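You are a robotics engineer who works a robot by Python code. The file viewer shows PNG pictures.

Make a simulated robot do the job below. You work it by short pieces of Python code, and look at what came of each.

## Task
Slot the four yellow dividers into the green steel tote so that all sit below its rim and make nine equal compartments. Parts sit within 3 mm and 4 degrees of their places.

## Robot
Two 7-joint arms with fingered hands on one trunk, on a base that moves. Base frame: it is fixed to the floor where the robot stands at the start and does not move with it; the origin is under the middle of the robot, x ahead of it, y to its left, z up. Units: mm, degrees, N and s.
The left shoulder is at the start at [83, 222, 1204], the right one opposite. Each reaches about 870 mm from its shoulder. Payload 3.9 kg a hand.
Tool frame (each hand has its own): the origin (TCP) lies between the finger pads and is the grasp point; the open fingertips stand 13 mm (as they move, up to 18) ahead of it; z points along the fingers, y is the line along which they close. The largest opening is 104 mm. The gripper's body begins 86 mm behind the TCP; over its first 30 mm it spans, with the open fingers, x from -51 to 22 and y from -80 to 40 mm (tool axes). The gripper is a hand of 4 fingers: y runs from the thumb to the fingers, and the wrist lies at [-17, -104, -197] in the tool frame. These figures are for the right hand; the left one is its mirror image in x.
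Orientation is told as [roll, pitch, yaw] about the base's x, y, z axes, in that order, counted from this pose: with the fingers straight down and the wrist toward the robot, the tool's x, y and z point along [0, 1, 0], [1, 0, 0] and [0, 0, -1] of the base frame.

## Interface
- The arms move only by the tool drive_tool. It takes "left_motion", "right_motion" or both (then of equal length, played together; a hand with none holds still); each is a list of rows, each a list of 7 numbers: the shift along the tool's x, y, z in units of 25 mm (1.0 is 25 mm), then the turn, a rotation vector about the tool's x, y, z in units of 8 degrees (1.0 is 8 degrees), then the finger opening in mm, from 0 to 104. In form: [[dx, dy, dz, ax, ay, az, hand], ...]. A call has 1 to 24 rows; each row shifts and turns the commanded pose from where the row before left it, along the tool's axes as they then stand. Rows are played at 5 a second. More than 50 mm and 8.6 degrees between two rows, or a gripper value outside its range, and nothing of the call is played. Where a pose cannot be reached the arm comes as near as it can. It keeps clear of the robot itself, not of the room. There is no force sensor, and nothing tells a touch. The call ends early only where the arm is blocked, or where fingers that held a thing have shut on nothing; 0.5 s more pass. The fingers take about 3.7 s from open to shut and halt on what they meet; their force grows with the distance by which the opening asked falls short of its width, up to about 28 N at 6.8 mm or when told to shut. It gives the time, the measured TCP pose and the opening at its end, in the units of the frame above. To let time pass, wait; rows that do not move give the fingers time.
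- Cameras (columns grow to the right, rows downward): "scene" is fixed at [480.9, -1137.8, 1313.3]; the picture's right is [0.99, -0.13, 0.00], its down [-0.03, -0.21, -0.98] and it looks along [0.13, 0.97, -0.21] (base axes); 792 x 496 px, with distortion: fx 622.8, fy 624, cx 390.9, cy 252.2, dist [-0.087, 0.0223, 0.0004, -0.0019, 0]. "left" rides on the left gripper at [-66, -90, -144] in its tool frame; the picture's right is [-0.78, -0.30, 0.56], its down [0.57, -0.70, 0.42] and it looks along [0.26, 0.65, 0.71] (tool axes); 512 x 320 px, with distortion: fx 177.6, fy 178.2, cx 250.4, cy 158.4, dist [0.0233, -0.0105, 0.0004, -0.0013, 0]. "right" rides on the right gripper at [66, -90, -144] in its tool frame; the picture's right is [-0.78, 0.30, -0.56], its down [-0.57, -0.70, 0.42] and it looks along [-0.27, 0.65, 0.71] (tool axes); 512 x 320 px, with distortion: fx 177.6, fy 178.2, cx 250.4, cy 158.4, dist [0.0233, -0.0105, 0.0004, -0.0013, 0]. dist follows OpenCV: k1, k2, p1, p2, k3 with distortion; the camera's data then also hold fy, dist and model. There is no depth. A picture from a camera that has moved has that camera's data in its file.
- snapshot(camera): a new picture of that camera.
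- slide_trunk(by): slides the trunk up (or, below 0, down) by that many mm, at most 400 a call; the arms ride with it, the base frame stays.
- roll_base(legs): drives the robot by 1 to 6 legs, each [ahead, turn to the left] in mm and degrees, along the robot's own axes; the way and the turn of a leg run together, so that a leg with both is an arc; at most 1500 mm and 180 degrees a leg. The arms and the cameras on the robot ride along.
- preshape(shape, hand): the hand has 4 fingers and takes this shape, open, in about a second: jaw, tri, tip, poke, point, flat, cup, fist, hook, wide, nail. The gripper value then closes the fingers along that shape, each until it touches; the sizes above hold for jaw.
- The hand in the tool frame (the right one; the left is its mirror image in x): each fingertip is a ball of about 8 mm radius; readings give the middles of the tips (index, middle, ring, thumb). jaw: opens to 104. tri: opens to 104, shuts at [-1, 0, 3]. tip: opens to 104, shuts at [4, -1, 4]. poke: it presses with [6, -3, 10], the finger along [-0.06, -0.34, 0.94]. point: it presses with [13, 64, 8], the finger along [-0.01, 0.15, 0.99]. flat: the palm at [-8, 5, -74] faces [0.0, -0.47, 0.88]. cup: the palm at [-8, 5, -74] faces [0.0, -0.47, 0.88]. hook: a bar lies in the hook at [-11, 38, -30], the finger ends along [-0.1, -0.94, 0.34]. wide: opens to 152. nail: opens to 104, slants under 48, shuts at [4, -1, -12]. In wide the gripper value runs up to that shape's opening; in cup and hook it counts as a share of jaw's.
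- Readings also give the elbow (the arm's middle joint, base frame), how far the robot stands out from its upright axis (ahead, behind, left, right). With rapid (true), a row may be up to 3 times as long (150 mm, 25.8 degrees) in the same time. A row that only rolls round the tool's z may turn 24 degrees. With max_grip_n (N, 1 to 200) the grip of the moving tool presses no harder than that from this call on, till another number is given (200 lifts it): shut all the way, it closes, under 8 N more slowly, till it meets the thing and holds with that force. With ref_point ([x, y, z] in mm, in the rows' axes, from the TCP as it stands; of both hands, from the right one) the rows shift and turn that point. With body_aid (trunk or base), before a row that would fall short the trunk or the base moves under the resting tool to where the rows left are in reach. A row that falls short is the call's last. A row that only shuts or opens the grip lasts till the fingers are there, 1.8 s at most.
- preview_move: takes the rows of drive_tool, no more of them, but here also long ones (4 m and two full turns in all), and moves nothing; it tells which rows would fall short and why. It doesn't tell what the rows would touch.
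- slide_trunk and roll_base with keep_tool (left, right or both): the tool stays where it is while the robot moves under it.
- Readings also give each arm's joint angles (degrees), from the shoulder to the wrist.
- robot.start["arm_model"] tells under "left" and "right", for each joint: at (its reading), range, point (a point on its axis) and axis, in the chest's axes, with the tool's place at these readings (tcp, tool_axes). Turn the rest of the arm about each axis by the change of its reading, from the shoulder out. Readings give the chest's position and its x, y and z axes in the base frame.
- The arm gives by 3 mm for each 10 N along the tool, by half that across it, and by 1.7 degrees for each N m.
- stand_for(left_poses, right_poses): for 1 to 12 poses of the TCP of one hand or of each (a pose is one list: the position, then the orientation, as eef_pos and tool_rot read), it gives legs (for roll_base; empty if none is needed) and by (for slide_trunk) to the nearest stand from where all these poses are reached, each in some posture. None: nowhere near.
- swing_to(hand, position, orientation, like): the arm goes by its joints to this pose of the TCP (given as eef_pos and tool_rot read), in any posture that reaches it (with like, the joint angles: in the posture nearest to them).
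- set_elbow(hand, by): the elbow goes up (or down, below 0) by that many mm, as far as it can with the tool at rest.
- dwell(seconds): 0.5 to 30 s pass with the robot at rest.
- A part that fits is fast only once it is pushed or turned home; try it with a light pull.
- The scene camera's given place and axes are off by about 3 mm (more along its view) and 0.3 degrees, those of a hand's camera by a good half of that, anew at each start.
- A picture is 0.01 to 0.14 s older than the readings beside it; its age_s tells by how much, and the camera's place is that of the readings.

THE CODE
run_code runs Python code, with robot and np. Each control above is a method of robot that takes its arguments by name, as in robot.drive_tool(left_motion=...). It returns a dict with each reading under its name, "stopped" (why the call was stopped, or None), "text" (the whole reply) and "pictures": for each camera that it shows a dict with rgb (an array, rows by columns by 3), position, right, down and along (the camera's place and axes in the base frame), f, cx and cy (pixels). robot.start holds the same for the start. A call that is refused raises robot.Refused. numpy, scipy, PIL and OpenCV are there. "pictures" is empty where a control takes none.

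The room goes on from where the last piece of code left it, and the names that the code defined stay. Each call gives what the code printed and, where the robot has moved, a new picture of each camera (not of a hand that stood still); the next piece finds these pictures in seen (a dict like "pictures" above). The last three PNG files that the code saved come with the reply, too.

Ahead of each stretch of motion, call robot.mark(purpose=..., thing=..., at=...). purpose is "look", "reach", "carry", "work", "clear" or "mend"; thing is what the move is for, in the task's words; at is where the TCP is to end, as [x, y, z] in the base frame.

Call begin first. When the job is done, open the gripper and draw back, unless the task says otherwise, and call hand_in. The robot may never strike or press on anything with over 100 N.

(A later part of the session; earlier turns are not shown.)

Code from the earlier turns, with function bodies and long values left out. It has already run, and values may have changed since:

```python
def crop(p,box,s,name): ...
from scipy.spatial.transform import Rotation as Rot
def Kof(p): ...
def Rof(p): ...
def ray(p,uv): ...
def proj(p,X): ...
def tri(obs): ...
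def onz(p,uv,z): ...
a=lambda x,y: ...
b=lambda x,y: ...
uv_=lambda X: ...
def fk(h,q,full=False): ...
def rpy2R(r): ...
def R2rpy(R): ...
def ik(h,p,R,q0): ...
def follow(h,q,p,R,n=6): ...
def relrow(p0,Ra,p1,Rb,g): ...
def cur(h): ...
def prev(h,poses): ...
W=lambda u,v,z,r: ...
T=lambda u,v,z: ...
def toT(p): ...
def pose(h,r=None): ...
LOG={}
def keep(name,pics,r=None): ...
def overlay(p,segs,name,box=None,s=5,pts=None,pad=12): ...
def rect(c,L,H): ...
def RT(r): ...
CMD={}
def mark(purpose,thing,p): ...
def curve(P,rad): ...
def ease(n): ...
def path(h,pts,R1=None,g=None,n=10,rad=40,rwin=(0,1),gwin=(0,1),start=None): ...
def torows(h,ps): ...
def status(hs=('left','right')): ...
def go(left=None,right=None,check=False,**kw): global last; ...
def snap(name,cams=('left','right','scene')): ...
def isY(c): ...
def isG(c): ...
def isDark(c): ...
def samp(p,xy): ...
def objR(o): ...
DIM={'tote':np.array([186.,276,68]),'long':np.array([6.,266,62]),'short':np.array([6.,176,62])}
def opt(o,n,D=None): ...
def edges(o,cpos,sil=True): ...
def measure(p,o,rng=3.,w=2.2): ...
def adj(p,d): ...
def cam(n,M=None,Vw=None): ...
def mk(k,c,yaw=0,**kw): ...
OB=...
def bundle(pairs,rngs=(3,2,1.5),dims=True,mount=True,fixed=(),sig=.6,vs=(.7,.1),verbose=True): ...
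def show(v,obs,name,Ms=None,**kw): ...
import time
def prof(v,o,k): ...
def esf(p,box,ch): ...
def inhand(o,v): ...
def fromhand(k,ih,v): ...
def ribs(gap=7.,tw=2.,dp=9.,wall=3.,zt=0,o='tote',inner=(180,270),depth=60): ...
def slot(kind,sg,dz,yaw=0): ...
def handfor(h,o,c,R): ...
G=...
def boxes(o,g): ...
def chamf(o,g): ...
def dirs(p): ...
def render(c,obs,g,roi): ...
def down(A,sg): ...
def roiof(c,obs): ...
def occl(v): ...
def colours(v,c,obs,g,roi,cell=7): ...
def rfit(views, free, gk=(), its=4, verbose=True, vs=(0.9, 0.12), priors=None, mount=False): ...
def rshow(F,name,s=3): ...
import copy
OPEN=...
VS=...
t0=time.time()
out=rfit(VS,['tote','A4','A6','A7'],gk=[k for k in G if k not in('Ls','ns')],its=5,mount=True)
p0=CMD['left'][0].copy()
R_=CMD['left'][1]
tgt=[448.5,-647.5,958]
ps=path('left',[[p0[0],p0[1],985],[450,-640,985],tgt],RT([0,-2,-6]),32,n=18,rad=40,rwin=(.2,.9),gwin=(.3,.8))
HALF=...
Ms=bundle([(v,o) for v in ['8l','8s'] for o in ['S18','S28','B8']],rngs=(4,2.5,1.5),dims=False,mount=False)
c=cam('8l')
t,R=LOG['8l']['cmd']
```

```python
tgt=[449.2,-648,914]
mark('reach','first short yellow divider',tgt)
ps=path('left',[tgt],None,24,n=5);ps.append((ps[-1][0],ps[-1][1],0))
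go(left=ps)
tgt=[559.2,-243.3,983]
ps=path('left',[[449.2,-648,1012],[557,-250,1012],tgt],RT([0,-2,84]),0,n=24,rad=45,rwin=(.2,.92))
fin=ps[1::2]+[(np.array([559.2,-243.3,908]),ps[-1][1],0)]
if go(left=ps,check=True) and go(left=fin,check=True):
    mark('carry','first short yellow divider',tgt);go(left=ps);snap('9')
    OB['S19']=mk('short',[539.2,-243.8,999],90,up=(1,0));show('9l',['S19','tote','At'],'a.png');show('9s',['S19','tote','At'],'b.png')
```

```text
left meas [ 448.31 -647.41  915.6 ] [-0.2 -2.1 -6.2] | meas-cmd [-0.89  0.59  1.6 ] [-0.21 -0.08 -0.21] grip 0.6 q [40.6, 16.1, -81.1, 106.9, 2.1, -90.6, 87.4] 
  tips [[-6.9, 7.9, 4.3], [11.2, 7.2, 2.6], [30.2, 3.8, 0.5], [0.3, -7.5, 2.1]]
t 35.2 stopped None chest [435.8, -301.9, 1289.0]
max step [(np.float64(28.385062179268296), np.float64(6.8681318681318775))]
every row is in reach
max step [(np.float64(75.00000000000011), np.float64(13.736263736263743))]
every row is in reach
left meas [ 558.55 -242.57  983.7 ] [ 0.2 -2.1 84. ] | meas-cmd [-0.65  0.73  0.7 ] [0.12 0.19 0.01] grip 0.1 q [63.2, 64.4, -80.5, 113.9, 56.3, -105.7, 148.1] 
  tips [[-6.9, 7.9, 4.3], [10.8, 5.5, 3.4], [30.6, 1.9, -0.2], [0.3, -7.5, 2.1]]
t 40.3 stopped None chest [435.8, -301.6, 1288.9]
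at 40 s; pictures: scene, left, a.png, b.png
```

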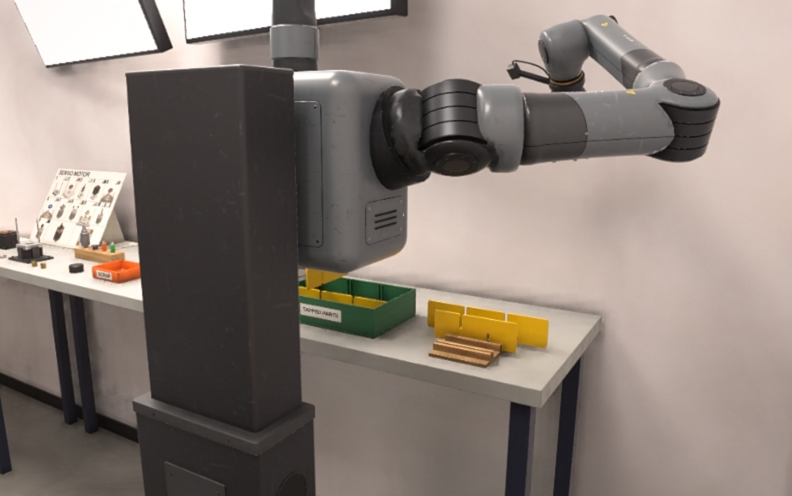

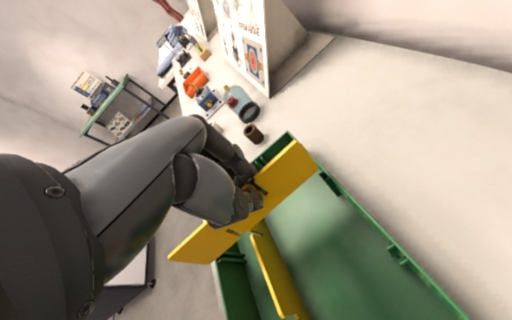

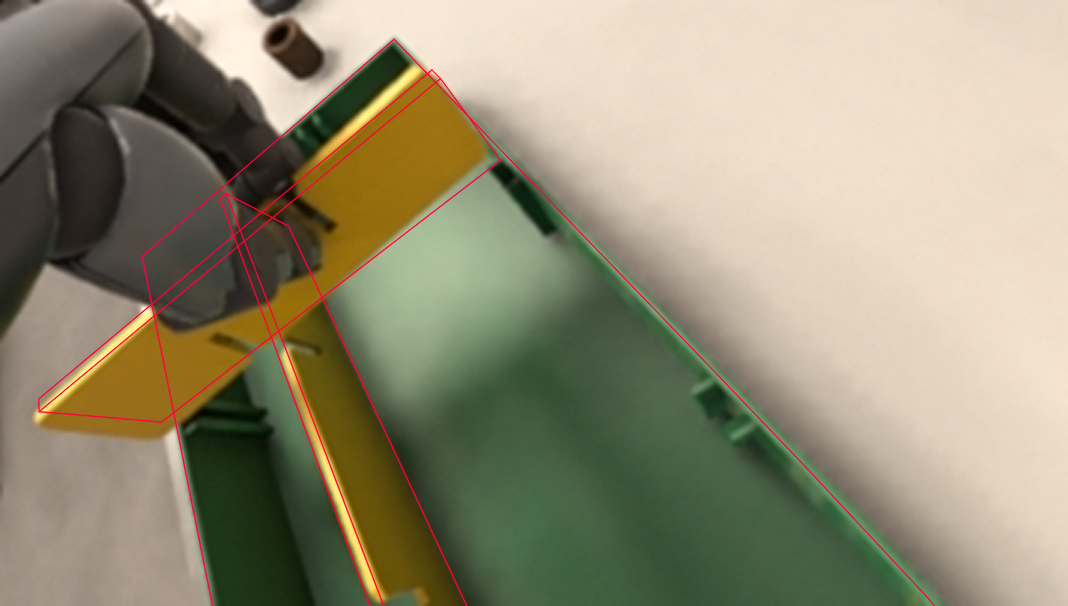

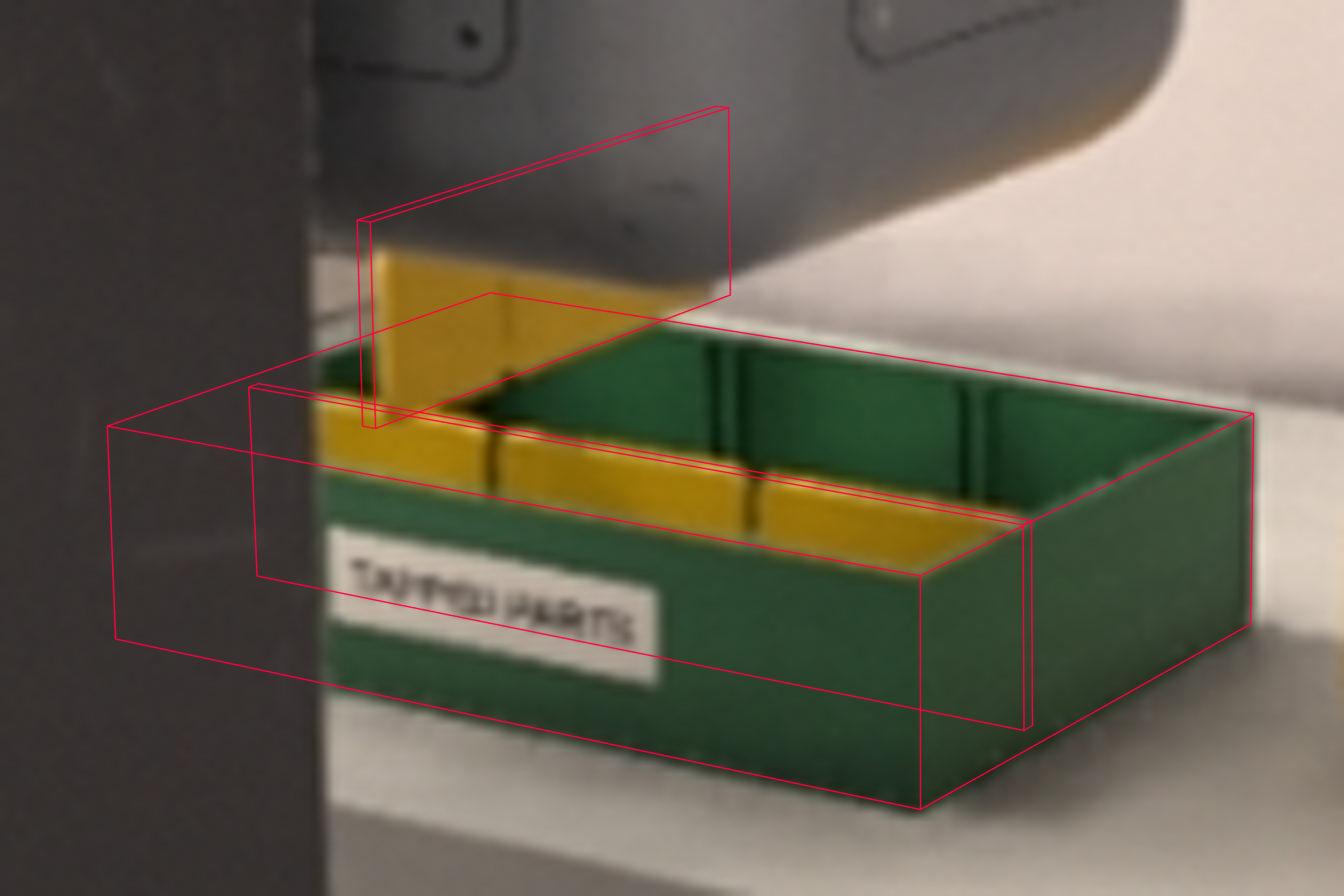

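```python
OB['S19']['r']=np.array([0,0,3.])
Ms=bundle([('9l','S19'),('9s','S19')],rngs=(5,3,1.5),dims=False,mount=False,vs=(.01,.001))
t0=time.time();out=rfit({'9l':['tote','At','S19'],'9s':['tote','At','S19']},['At','S19'],gk=['Ls','ns','nw'],its=7);print(time.time()-t0)
rshow(out['9l'],'a.png',2);rshow(out['9s'],'b.png',4)
```

```text
[('9l', 'S19', 111, 0.01, 0.15), ('9s', 'S19', 23, 0.15, 0.39)]
S19 [ 539.72 -245.74  997.85] [ 1.07 -1.84 94.12] sd [0.35 0.49 0.55 0.26 0.39 0.27]
{'9l': array([-0.,  0.,  0.,  0.,  0., -0.])}
0 step 1.05 {'9l': 11.48, '9s': 5.91}
1 step 0.45 {'9l': 9.16, '9s': 5.84}
2 step 0.27 {'9l': 9.13, '9s': 5.8}
3 step 0.28 {'9l': 9.17, '9s': 5.8}
4 step 0.27 {'9l': 9.16, '9s': 5.8}
5 step 0.1 {'9l': 9.19, '9s': 5.8}
6 step 0.07 {'9l': 9.17, '9s': 5.81}
At [ 509.24 -288.4   926.01] [ 0.11  0.29 -0.14] sd [0.09 0.18 0.12 0.09 0.19 0.09]
S19 [ 540.21 -245.4   997.72] [ 1.99 -2.29 94.5 ] sd [0.24 0.28 0.29 0.13 0.19 0.12]
{'Ls': (174.85, 0.44), 'ns': (30.37, 0.16), 'nw': (4.4, 0.22)}
{'9l': array([ 0.19,  0.85,  0.26, -0.18,  0.11, -0.01])} 
31.620912313461304
at 40 s; pictures: a.png, b.png
```

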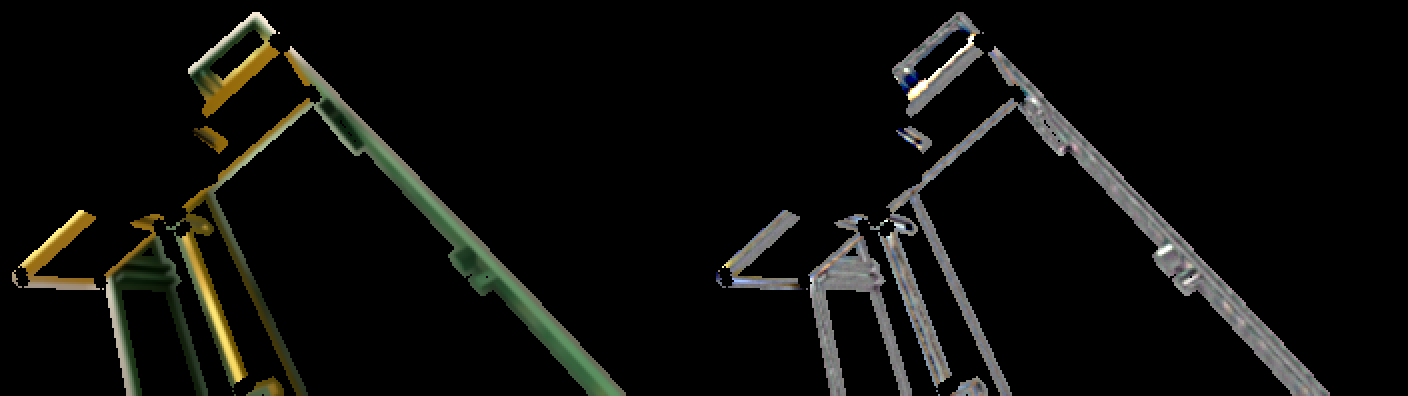

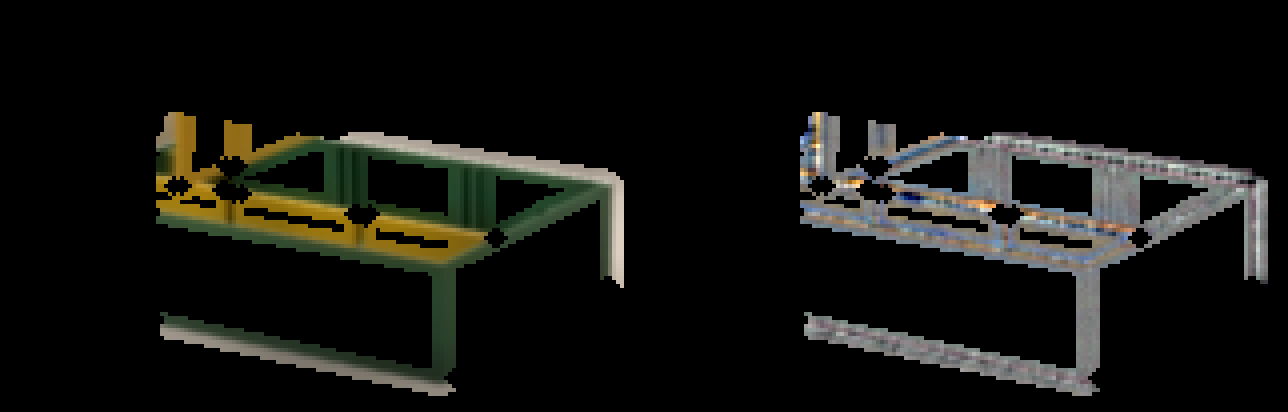

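```python
def isY(c): return ((c[...,0]>85)&(c[...,2]<0.52*c[...,0])&(c[...,1]>0.6*c[...,0])&(c[...,1]<1.0*c[...,0])&(c[...,2]<0.58*c[...,1]))|((c[...,0]>225)&(c[...,1]>195)&(c[...,2]<0.7*c[...,1]))
G['Ls']=176.9;G['nw']=5.5;G['ns']=30.
OB['S19']['c']+=[-.5,1.2,1.]
Ms=bundle([('9l','S19'),('9s','S19')],rngs=(5,3),dims=False,mount=False,vs=(.01,.001))
out=rfit({'9l':['tote','At','S19'],'9s':['tote','At','S19']},['At','S19'],its=7)
out=rfit({'9l':['tote','At','S19'],'9s':['tote','At','S19']},['At','S19'],gk=['Ls','ns'],its=4)
rshow(out['9l'],'a.png',2);rshow(out['9s'],'b.png',4);show('9l',['S19'],'c.png',box=(160,125,350,285),s=7)
```

```text
[('9l', 'S19', 131, -0.03, 0.16), ('9s', 'S19', 20, -0.28, 0.52)]
S19 [ 540.07 -242.67  999.46] [ 1.65  2.14 94.67] sd [0.3  0.39 0.42 0.22 0.31 0.24]
{'9l': array([ 0., -0., -0., -0., -0.,  0.])}
0 step 0.34 {'9l': 6.6, '9s': 5.72}
1 step 0.37 {'9l': 5.75, '9s': 5.68}
2 step 0.13 {'9l': 5.58, '9s': 5.63}
3 step 0.07 {'9l': 5.52, '9s': 5.61}
At [ 509.33 -288.19  925.98] [ 0.1   0.36 -0.12] sd [0.09 0.22 0.11 0.09 0.19 0.09]
S19 [ 539.57 -241.8   998.88] [ 1.94  2.05 94.73] sd [0.15 0.22 0.2  0.11 0.12 0.09]
{'9l': array([ 0.36,  0.7 ,  0.02, -0.15,  0.15, -0.02])} 
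0 step 0.15 {'9l': 5.5, '9s': 5.59}
1 step 0.08 {'9l': 5.5, '9s': 5.59}
2 step 0.05 {'9l': 5.51, '9s': 5.6}
At [ 509.34 -288.11  925.96] [ 0.07  0.36 -0.08] sd [0.09 0.22 0.11 0.09 0.18 0.09]
S19 [ 539.4  -241.91  998.94] [ 1.81  1.99 94.62] sd [0.19 0.23 0.23 0.12 0.13 0.1 ]
{'Ls': (176.98, 0.33), 'ns': (30.29, 0.15)}
{'9l': array([ 0.4 ,  0.58, -0.06, -0.11,  0.16, -0.02])}
at 40 s; pictures: a.png, b.png, c.png
```

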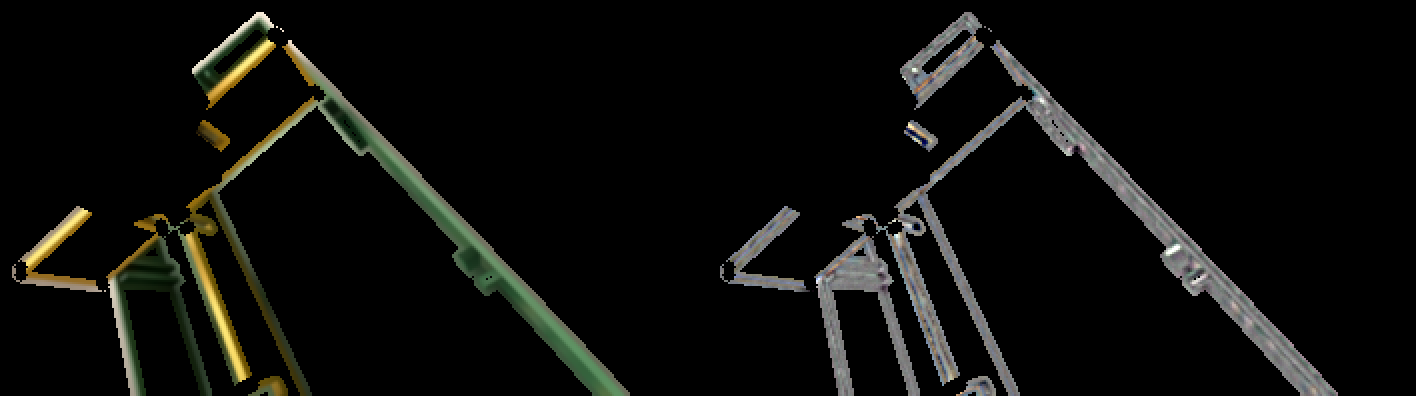

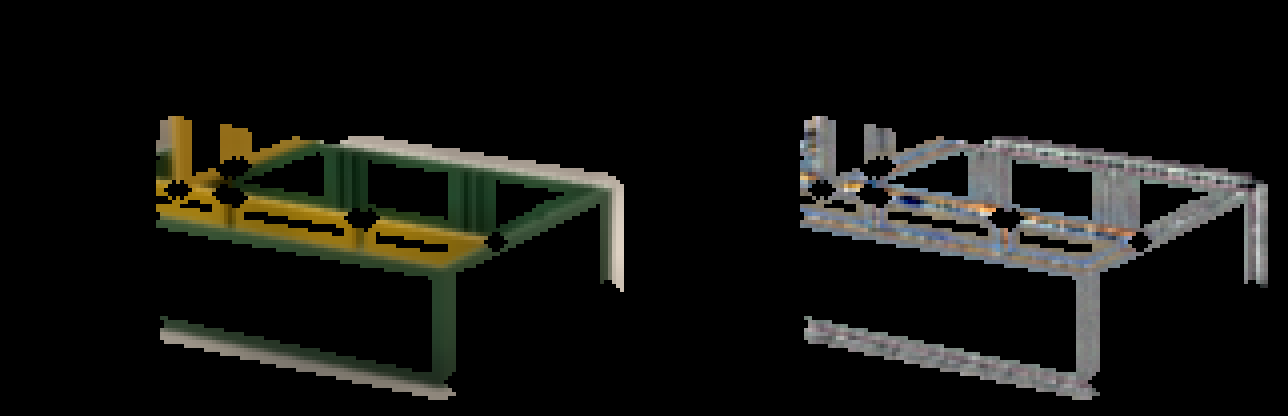

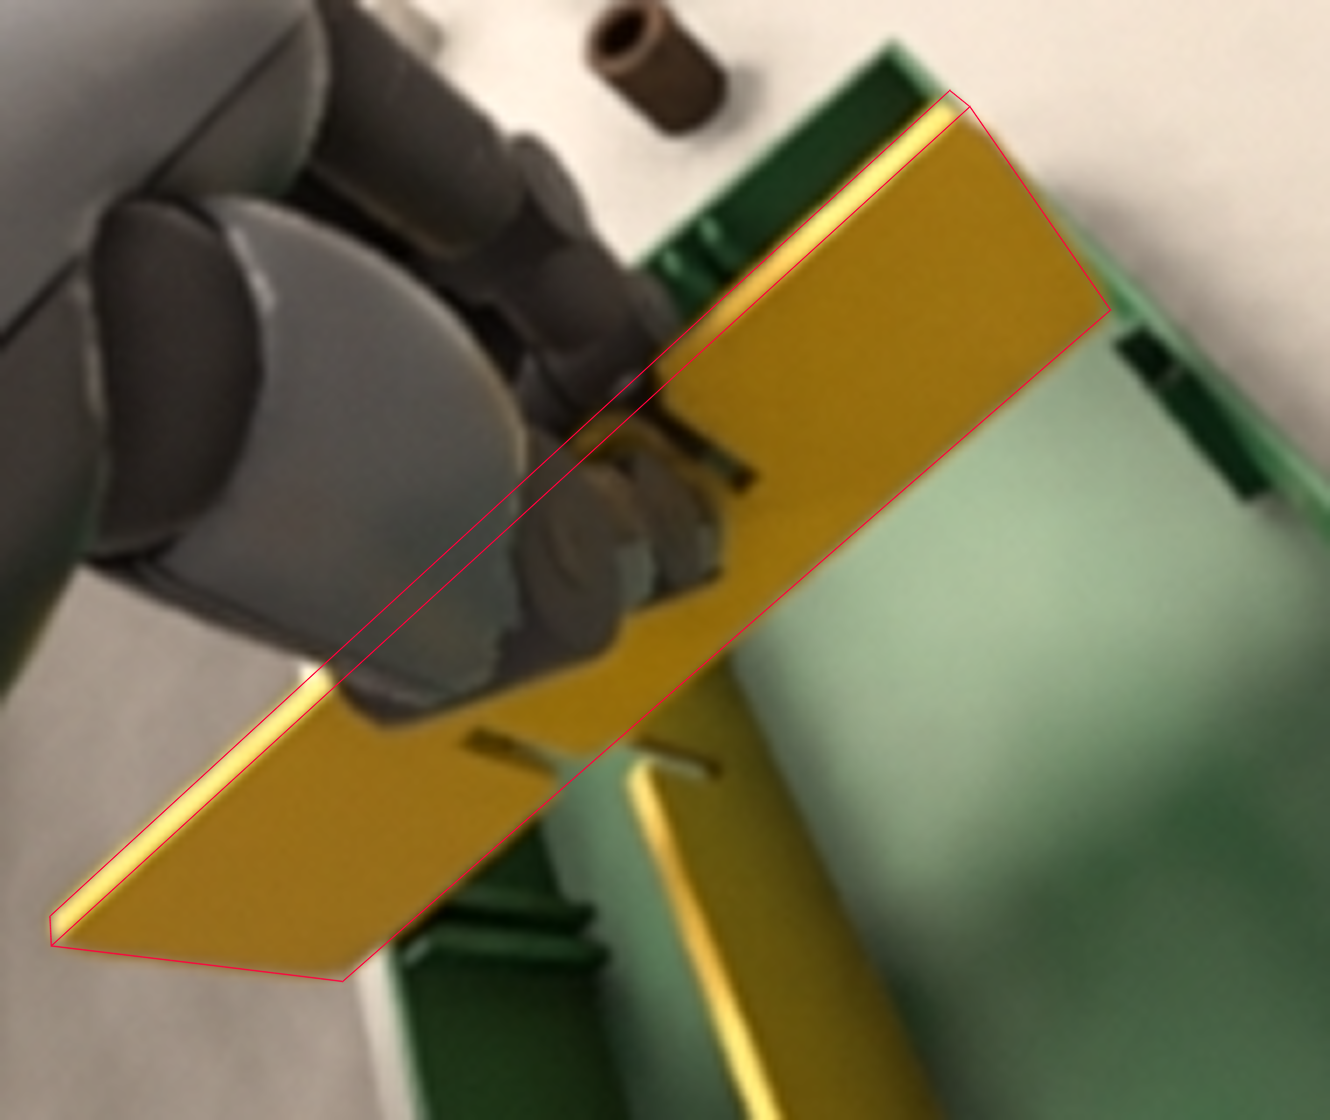

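```python
G['ns']=30.
c_,R_=slot('short',1,G['h']+3,90);c_=c_+[0,.2,0];print(c_)
tp,tR=handfor('left','S19',c_,R_);print(tp,R2rpy(tR))
mark('carry','first short yellow divider',tp);go(left=path('left',[tp],tR,n=4));ih=inhand('S19','9l');snap('10')
OB['S110']=fromhand('short',ih,'10l');OB['S110']['up']=(1,0)
out=rfit({'10l':['tote','At','S110'],'10s':['tote','At','S110']},['S110'],its=7);print(ih[0],inhand('S110','10l')[0])
rshow(out['10l'],'a.png',2);overlay(LOG['10l'],[],'c.png',box=(160,125,350,285),s=6)
```

```text
[ 539.29 -243.56  990.28]
[ 559.4  -246.03  974.87] [-1.41 -4.29 79.35]
left meas [ 559.53 -246.62  974.5 ] [-1.5 -4.3 79.5] | meas-cmd [ 0.13 -0.59 -0.37] [-0.01 -0.09  0.14] grip 0.1 q [62.5, 64.2, -83.0, 115.4, 50.5, -104.1, 147.2] 
  tips [[-6.9, 7.9, 4.3], [10.8, 5.5, 3.4], [30.6, 1.9, -0.2], [0.3, -7.5, 2.1]]
t 41.6 stopped None chest [435.6, -301.6, 1288.9]
0 step 0.72 {'10l': 7.8, '10s': 5.52}
1 step 0.37 {'10l': 5.84, '10s': 5.43}
2 step 0.18 {'10l': 5.52, '10s': 5.43}
3 step 0.1 {'10l': 5.45, '10s': 5.43}
4 step 0.02 {'10l': 5.44, '10s': 5.43}
S110 [ 540.   -244.4   989.48] [-0.31  0.1  89.85] sd [0.14 0.19 0.18 0.11 0.12 0.1 ]
{'10l': array([ 0.34,  0.51,  0.8 , -0.05,  0.16, -0.02])} 
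[-21.66  41.56 173.49] [-21.69  41.54 173.17]
at 42 s; pictures: scene, left, a.png, c.png
```

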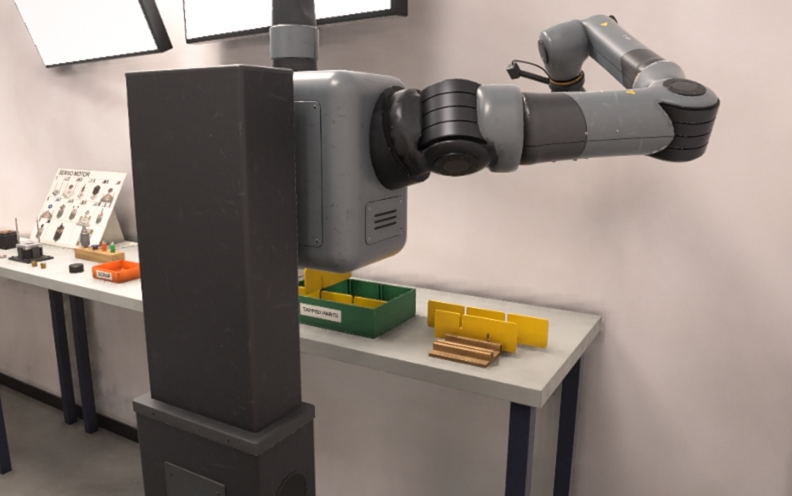

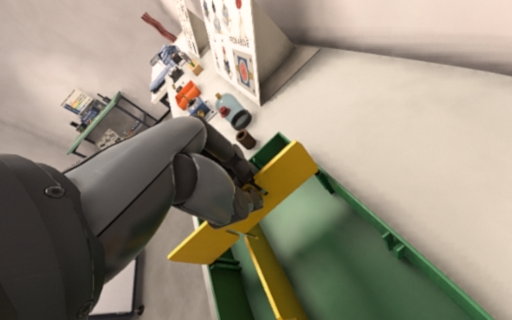

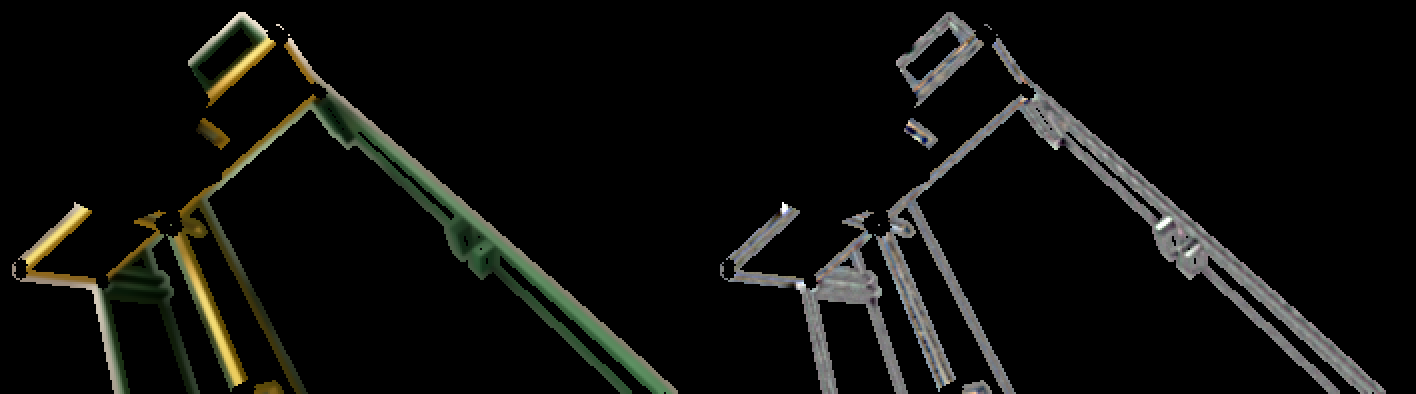

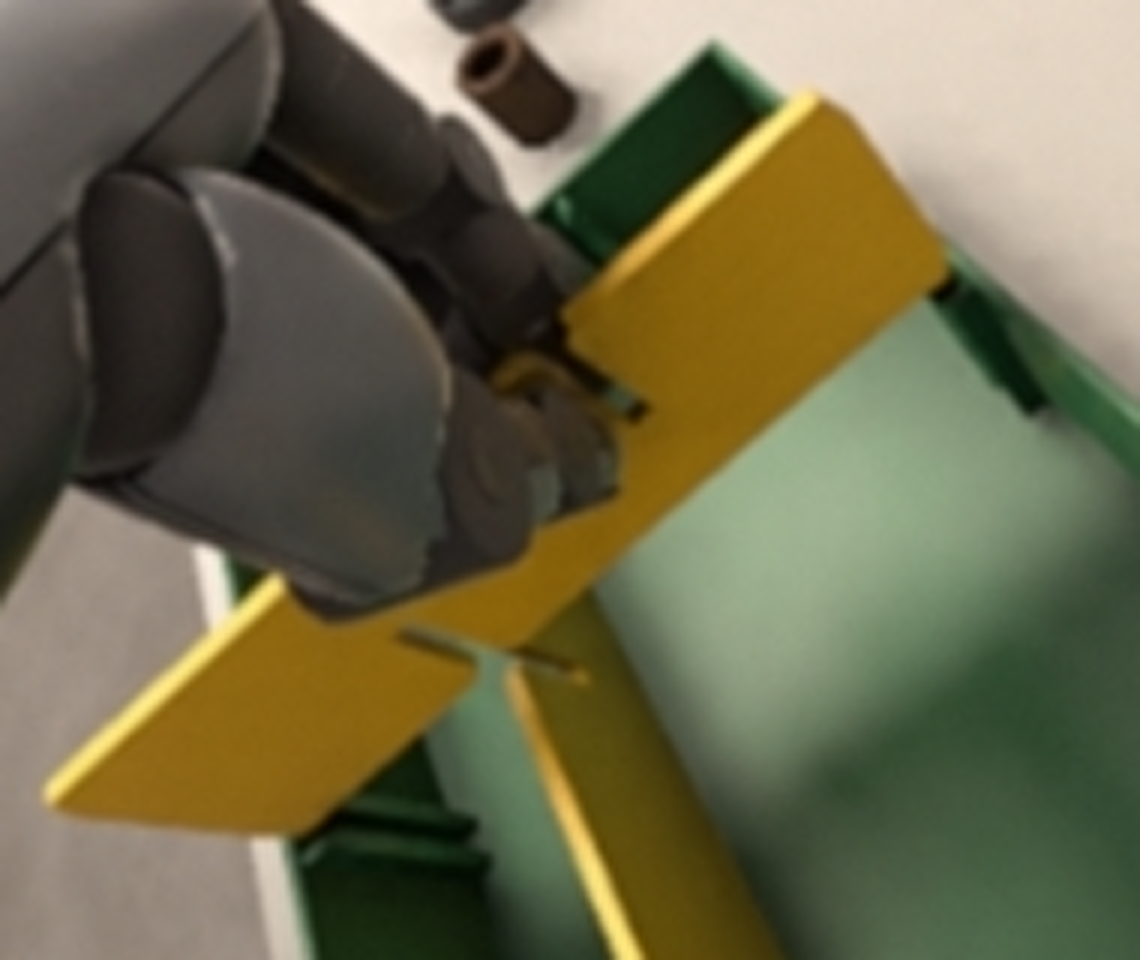

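```python
c_,R_=slot('short',1,G['h']+1,90);c_=c_+[0,.2,0]
tp,tR=handfor('left','S110',c_,R_);print(tp,R2rpy(tR))
mark('carry','first short yellow divider',tp+[0,0,-63]);go(left=[(tp+[0,0,-d],tR,0) for d in [0,3,8,13,16]]);ih=inhand('S110','10l');snap('11')
OB['S111']=fromhand('short',ih,'11l');OB['S111']['up']=(1,0)
out=rfit({'11l':['tote','At','S111'],'11s':['tote','At','S111']},['S111'],its=7);print(ih[0],inhand('S111','11l')[0])
overlay(LOG['11l'],[],'c.png',box=(160,115,350,285),s=6)
```

```text
[ 558.61 -245.16  973.57] [-1.08 -4.34 79.34]
left meas [ 558.33 -242.62  958.6 ] [-1.1 -4.5 79.1] | meas-cmd [-0.27  2.54  1.03] [ 0.15 -0.05 -0.24] grip 0.3 q [61.2, 63.1, -84.2, 113.9, 48.7, -103.0, 147.3] 
  tips [[-6.9, 7.9, 4.3], [10.8, 5.5, 3.4], [30.6, 1.9, -0.2], [0.3, -7.5, 2.1]]
t 42.9 stopped None chest [435.7, -301.6, 1288.9]
0 step 0.97 {'11l': 11.96, '11s': 5.95}
1 step 0.32 {'11l': 7.23, '11s': 5.78}
2 step 0.26 {'11l': 6.4, '11s': 5.72}
3 step 0.21 {'11l': 6.25, '11s': 5.69}
4 step 0.17 {'11l': 6.18, '11s': 5.68}
5 step 0.1 {'11l': 6.11, '11s': 5.67}
6 step 0.09 {'11l': 6.09, '11s': 5.67}
S111 [ 538.35 -242.71  973.1 ] [-0.97 -0.4  89.77] sd [0.14 0.2  0.2  0.1  0.13 0.11]
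{'11l': array([ 0.29, -0.43,  0.84, -0.03,  0.16, -0.07])} 
[-21.69  41.54 173.17] [-21.98  42.05 172.45]
at 43 s; pictures: scene, left, c.png
```

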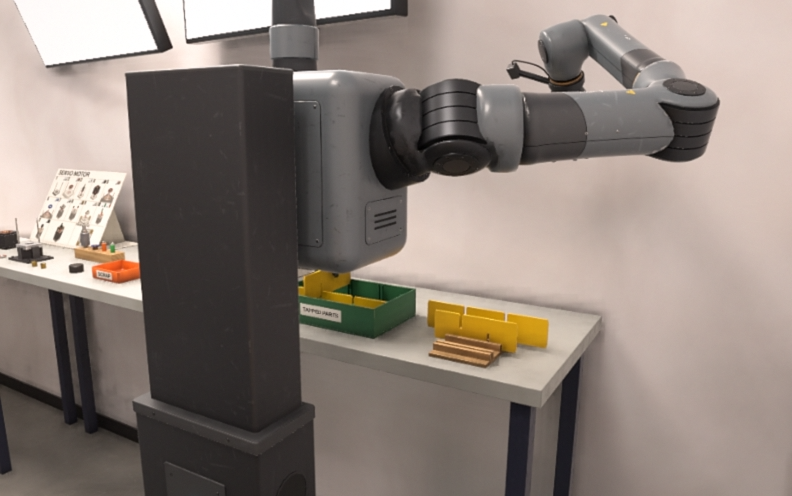

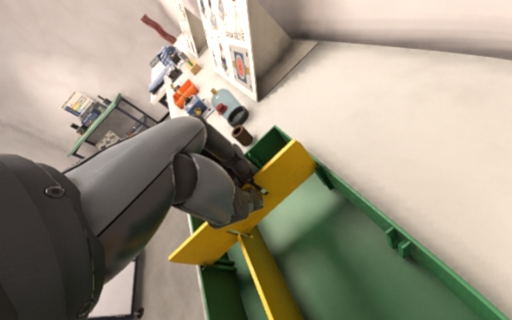

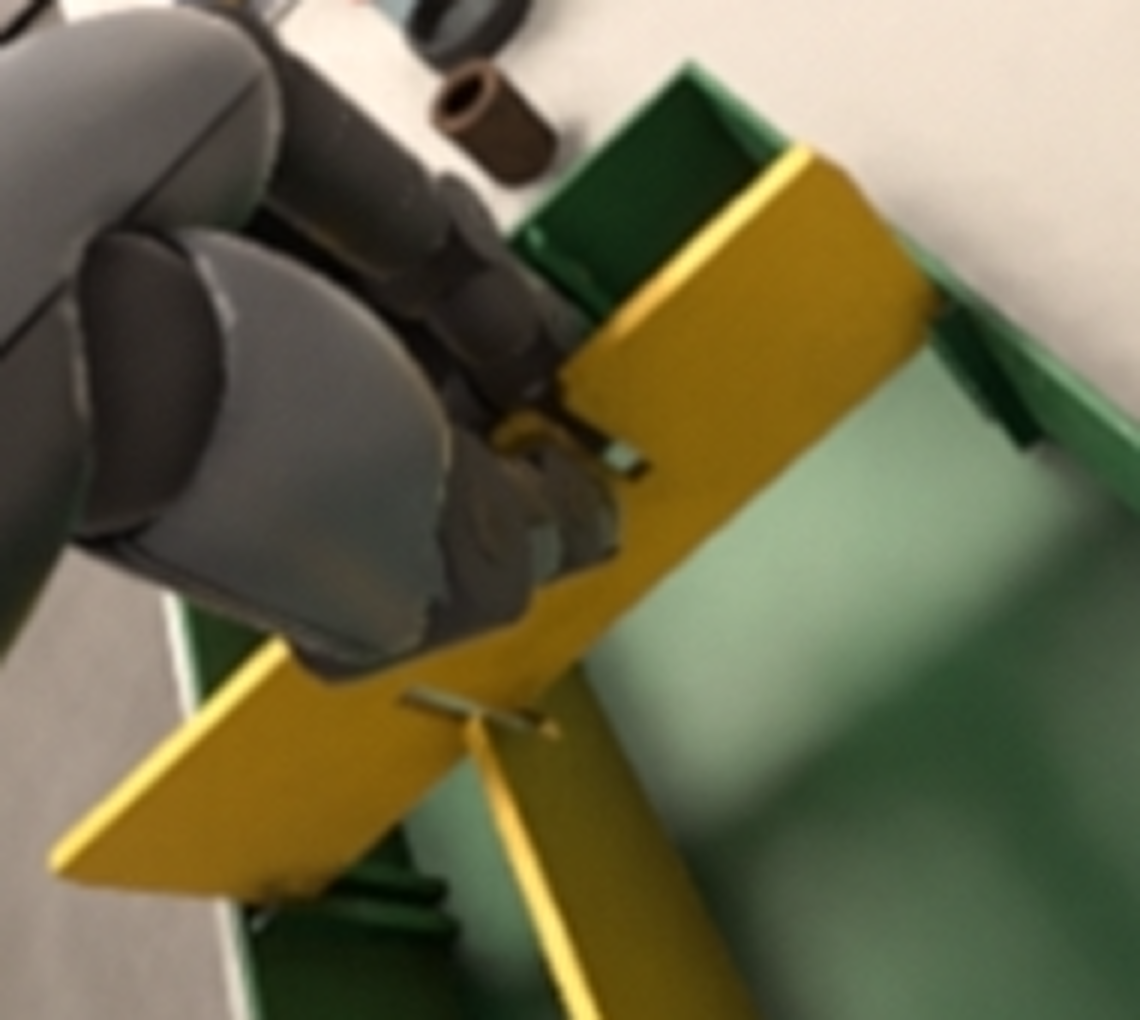

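```python
c_,R_=slot('short',1,OB['S111']['c'][2]-OB['tote']['c'][2],90);c_=c_+[0,.2,0]
tp,tR=handfor('left','S111',c_,R_);p0,Ra=CMD['left']
tp=p0+.65*(tp-p0);tR=Rot.from_rotvec(.65*Rot.from_matrix(tR@Ra.T).as_rotvec()).as_matrix()@Ra;print(tp,R2rpy(tR))
go(left=path('left',[tp+[0,0,-8],tp+[0,0,-48.5]],tR,n=9,rad=2,rwin=(0,.18)));ih=inhand('S111','11l');snap('12')
OB['S112']=fromhand('short',ih,'12l');OB['S112']['up']=(1,0)
out=rfit({'12l':['tote','At','S112'],'12s':['tote','At','S112']},['S112'],its=7);print(ih[0],inhand('S112','12l')[0])
overlay(LOG['12l'],[],'c.png',box=(140,85,400,320),s=4);rshow(out['12l'],'a.png',2)
```

```text
[ 559.05 -245.76  957.36] [-0.5  -3.97 79.36]
left meas [ 557.62 -243.17  910.3 ] [-0.3 -4.  79.3] | meas-cmd [-1.43  2.6   1.44] [ 0.06  0.19 -0.04] grip 0.2 q [59.1, 59.1, -87.6, 108.2, 46.4, -98.7, 148.4] 
  tips [[-6.9, 7.9, 4.3], [10.8, 5.5, 3.4], [30.6, 1.9, -0.2], [0.3, -7.5, 2.1]]
t 45.1 stopped None chest [435.2, -303.4, 1289.5]
0 step 0.39 {'12l': 13.04, '12s': 6.01}
1 step 0.36 {'12l': 8.66, '12s': 5.96}
2 step 0.24 {'12l': 6.61, '12s': 6.02}
3 step 0.15 {'12l': 6.2, '12s': 5.99}
4 step 0.11 {'12l': 6.15, '12s': 5.98}
5 step 0.09 {'12l': 6.13, '12s': 5.98}
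6 step 0.11 {'12l': 6.14, '12s': 5.98}
S112 [ 539.4  -242.78  925.13] [-0.07  0.37 89.55] sd [0.41 0.25 0.25 0.26 0.17 0.15]
{'12l': array([ 0.08, -1.07, -0.64,  0.1 ,  0.43, -0.02])} 
[-21.98  42.05 172.45] [-21.8   41.6  172.37]
at 45 s; pictures: scene, left, c.png, a.png
```

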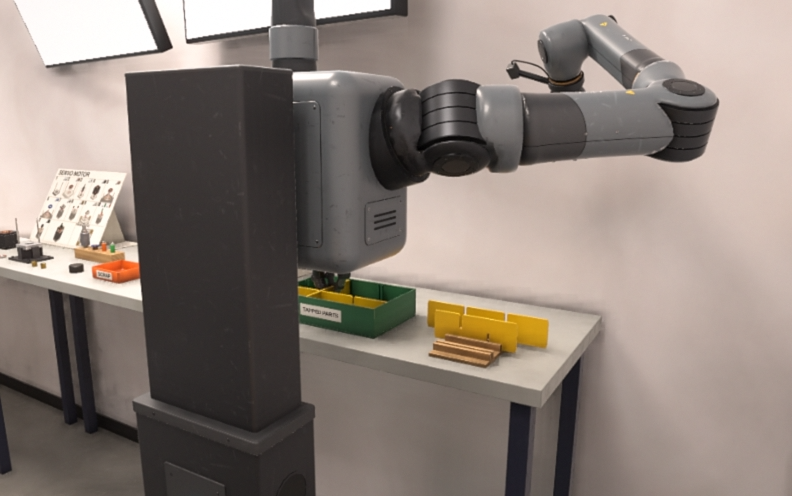

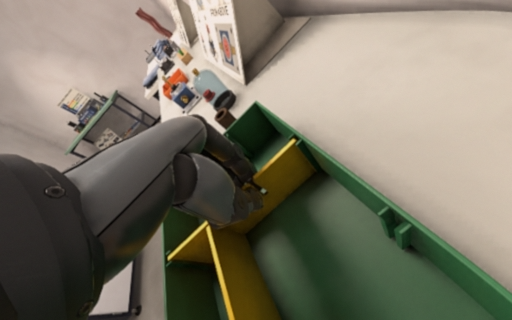

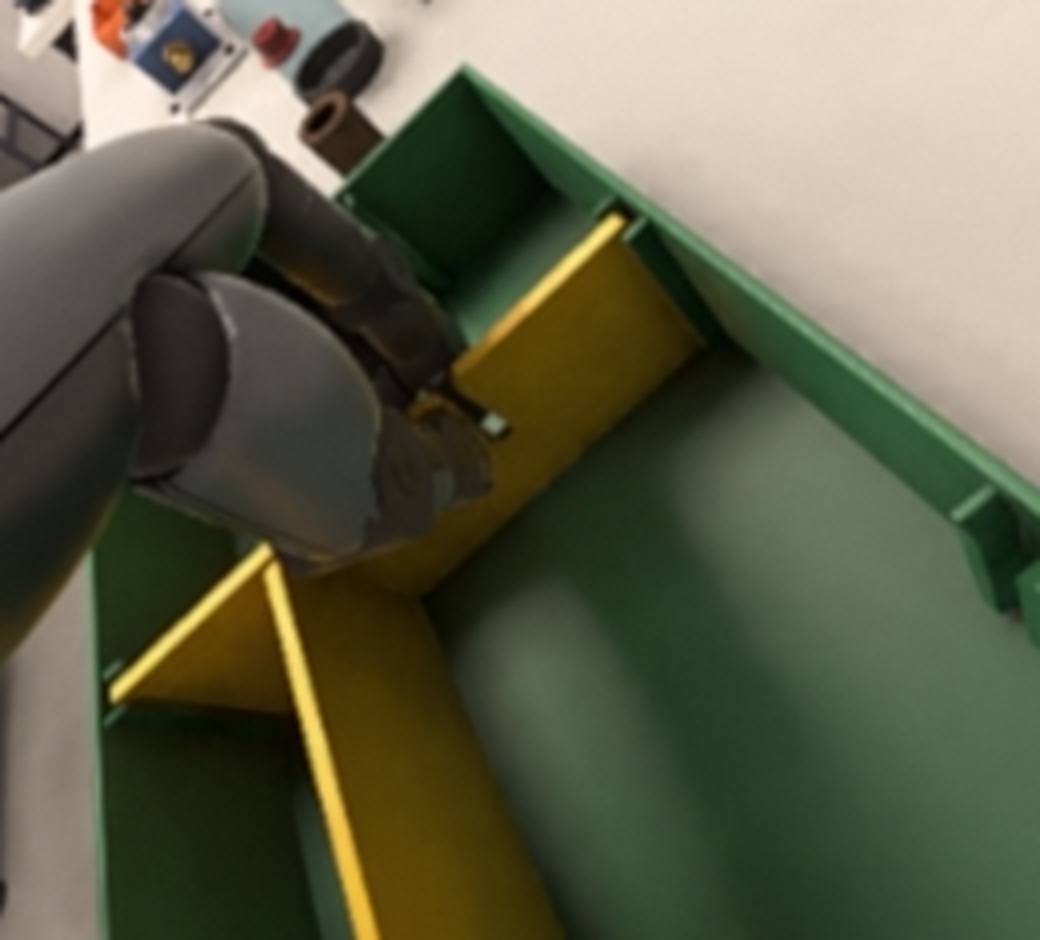

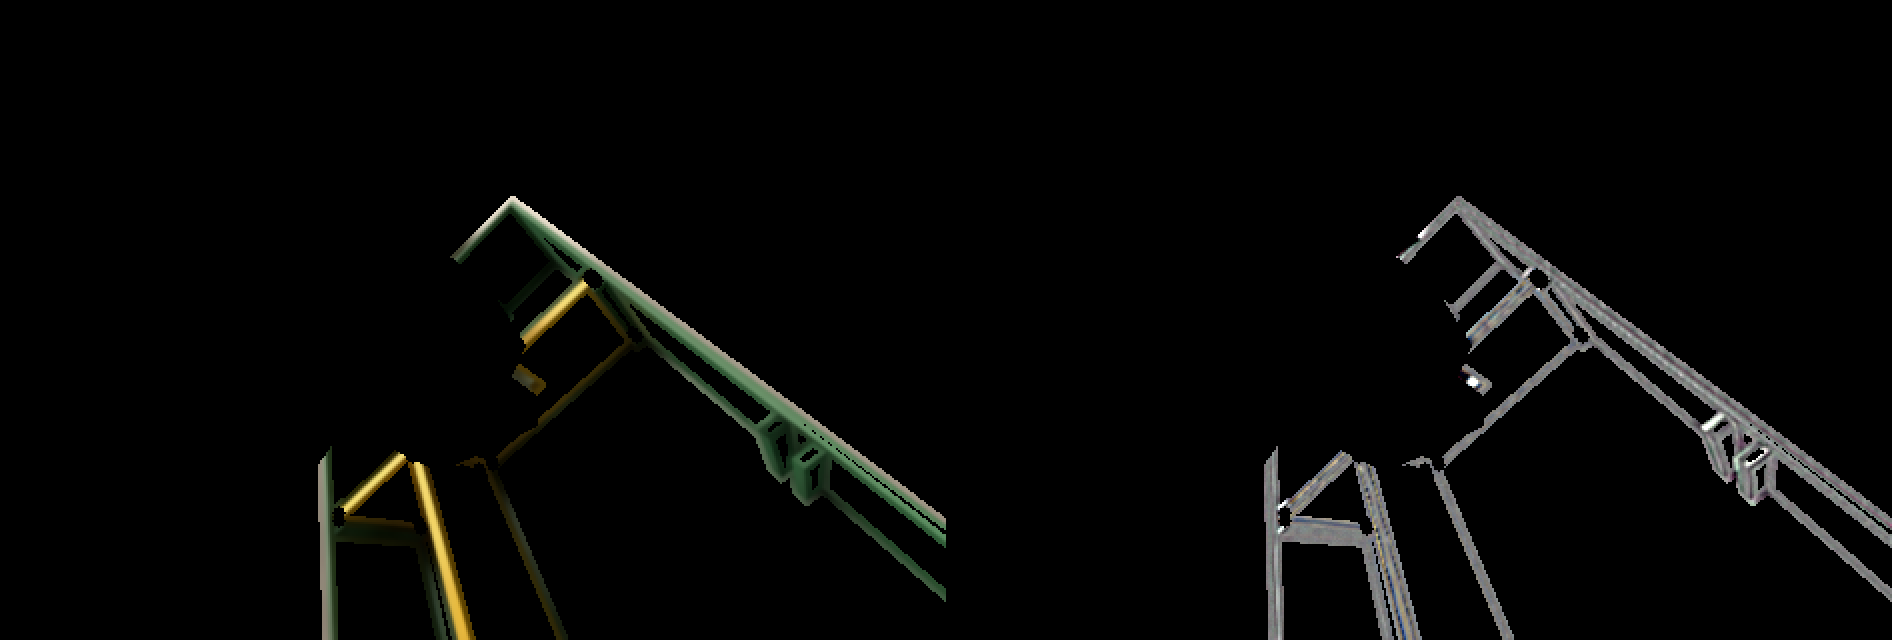

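```python
OB['S1t']=copy.deepcopy(OB['S112'])
p0=CMD['left'][0].copy();R_=CMD['left'][1]
mark('clear','first short yellow divider',p0);go(left=[(p0,R_,22)])
tgt=[504,-620,958]
ps=path('left',[[p0[0],p0[1],985],[505,-612,985],tgt],RT([0,-3,-7]),30,n=20,rad=40,rwin=(.13,.95),gwin=(.3,.8))
if go(left=ps,check=True):
    mark('reach','second short yellow divider',tgt);go(left=ps);snap('13')
    for o,x in [('S2',503.5),('B',558.5)]: OB[o+'13']=mk(OB[o]['k'],[x,-628,930],rack=1)
    OB['S213']['up']=(0,1)
    Ms=bundle([(v,o) for v in ['13l','13s'] for o in ['S213','B13']],rngs=(4,2.5,1.5),dims=False,mount=False)
    show('13l',['S213','B13'],'a.png',Ms);overlay(LOG['13s'],[],'b.png',box=(290,255,570,375),s=5)
```

```text
left meas [ 558.03 -245.    911.  ] [-0.4 -4.  79.1] | meas-cmd [-1.02  0.76  2.14] [ 0.04  0.09 -0.25] grip 21.2 q [59.1, 59.0, -87.6, 108.2, 46.5, -98.7, 148.4] 
  tips [[-8.0, 18.9, 3.6], [11.0, 19.0, 4.8], [30.7, 19.3, 0.9], [0.3, -19.4, 2.5]]
t 46.6 stopped None chest [435.7, -303.7, 1289.4]
max step [(np.float64(29.876856592074862), np.float64(6.926656646501969))]
every row is in reach
left meas [ 502.82 -618.68  959.2 ] [ 0.  -3.2 -7.3] | meas-cmd [-1.18  1.32  1.2 ] [-0.02 -0.2  -0.3 ] grip 29.8 q [75.4, 30.3, -97.4, 114.2, 27.6, -78.0, 107.6] 
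  tips [[-9.1, 23.1, 4.7], [11.1, 22.8, 3.8], [31.1, 23.0, 0.1], [-0.4, -23.1, 3.6]]
t 50.8 stopped None chest [434.5, -302.8, 1288.6]
[('13l', 'S213', 35, -0.01, 0.08), ('13l', 'B13', 71, -0.0, 0.22), ('13s', 'S213', 14, 0.14, 0.41), ('13s', 'B13', 88, 0.06, 0.13)]
B13 [ 557.04 -628.27  928.18] [-0.02 -2.44 -0.28] sd [0.86 0.36 0.33 0.08 0.39 0.2 ]
S213 [ 503.41 -628.81  928.64] [-0.   -0.21 -0.06] sd [0.74 0.47 0.62 0.1  0.45 0.22]
{'13l': array([-0.08,  0.55,  0.04,  0.05, -0.  ,  0.03])}
at 51 s; pictures: scene, left, a.png, b.png
```

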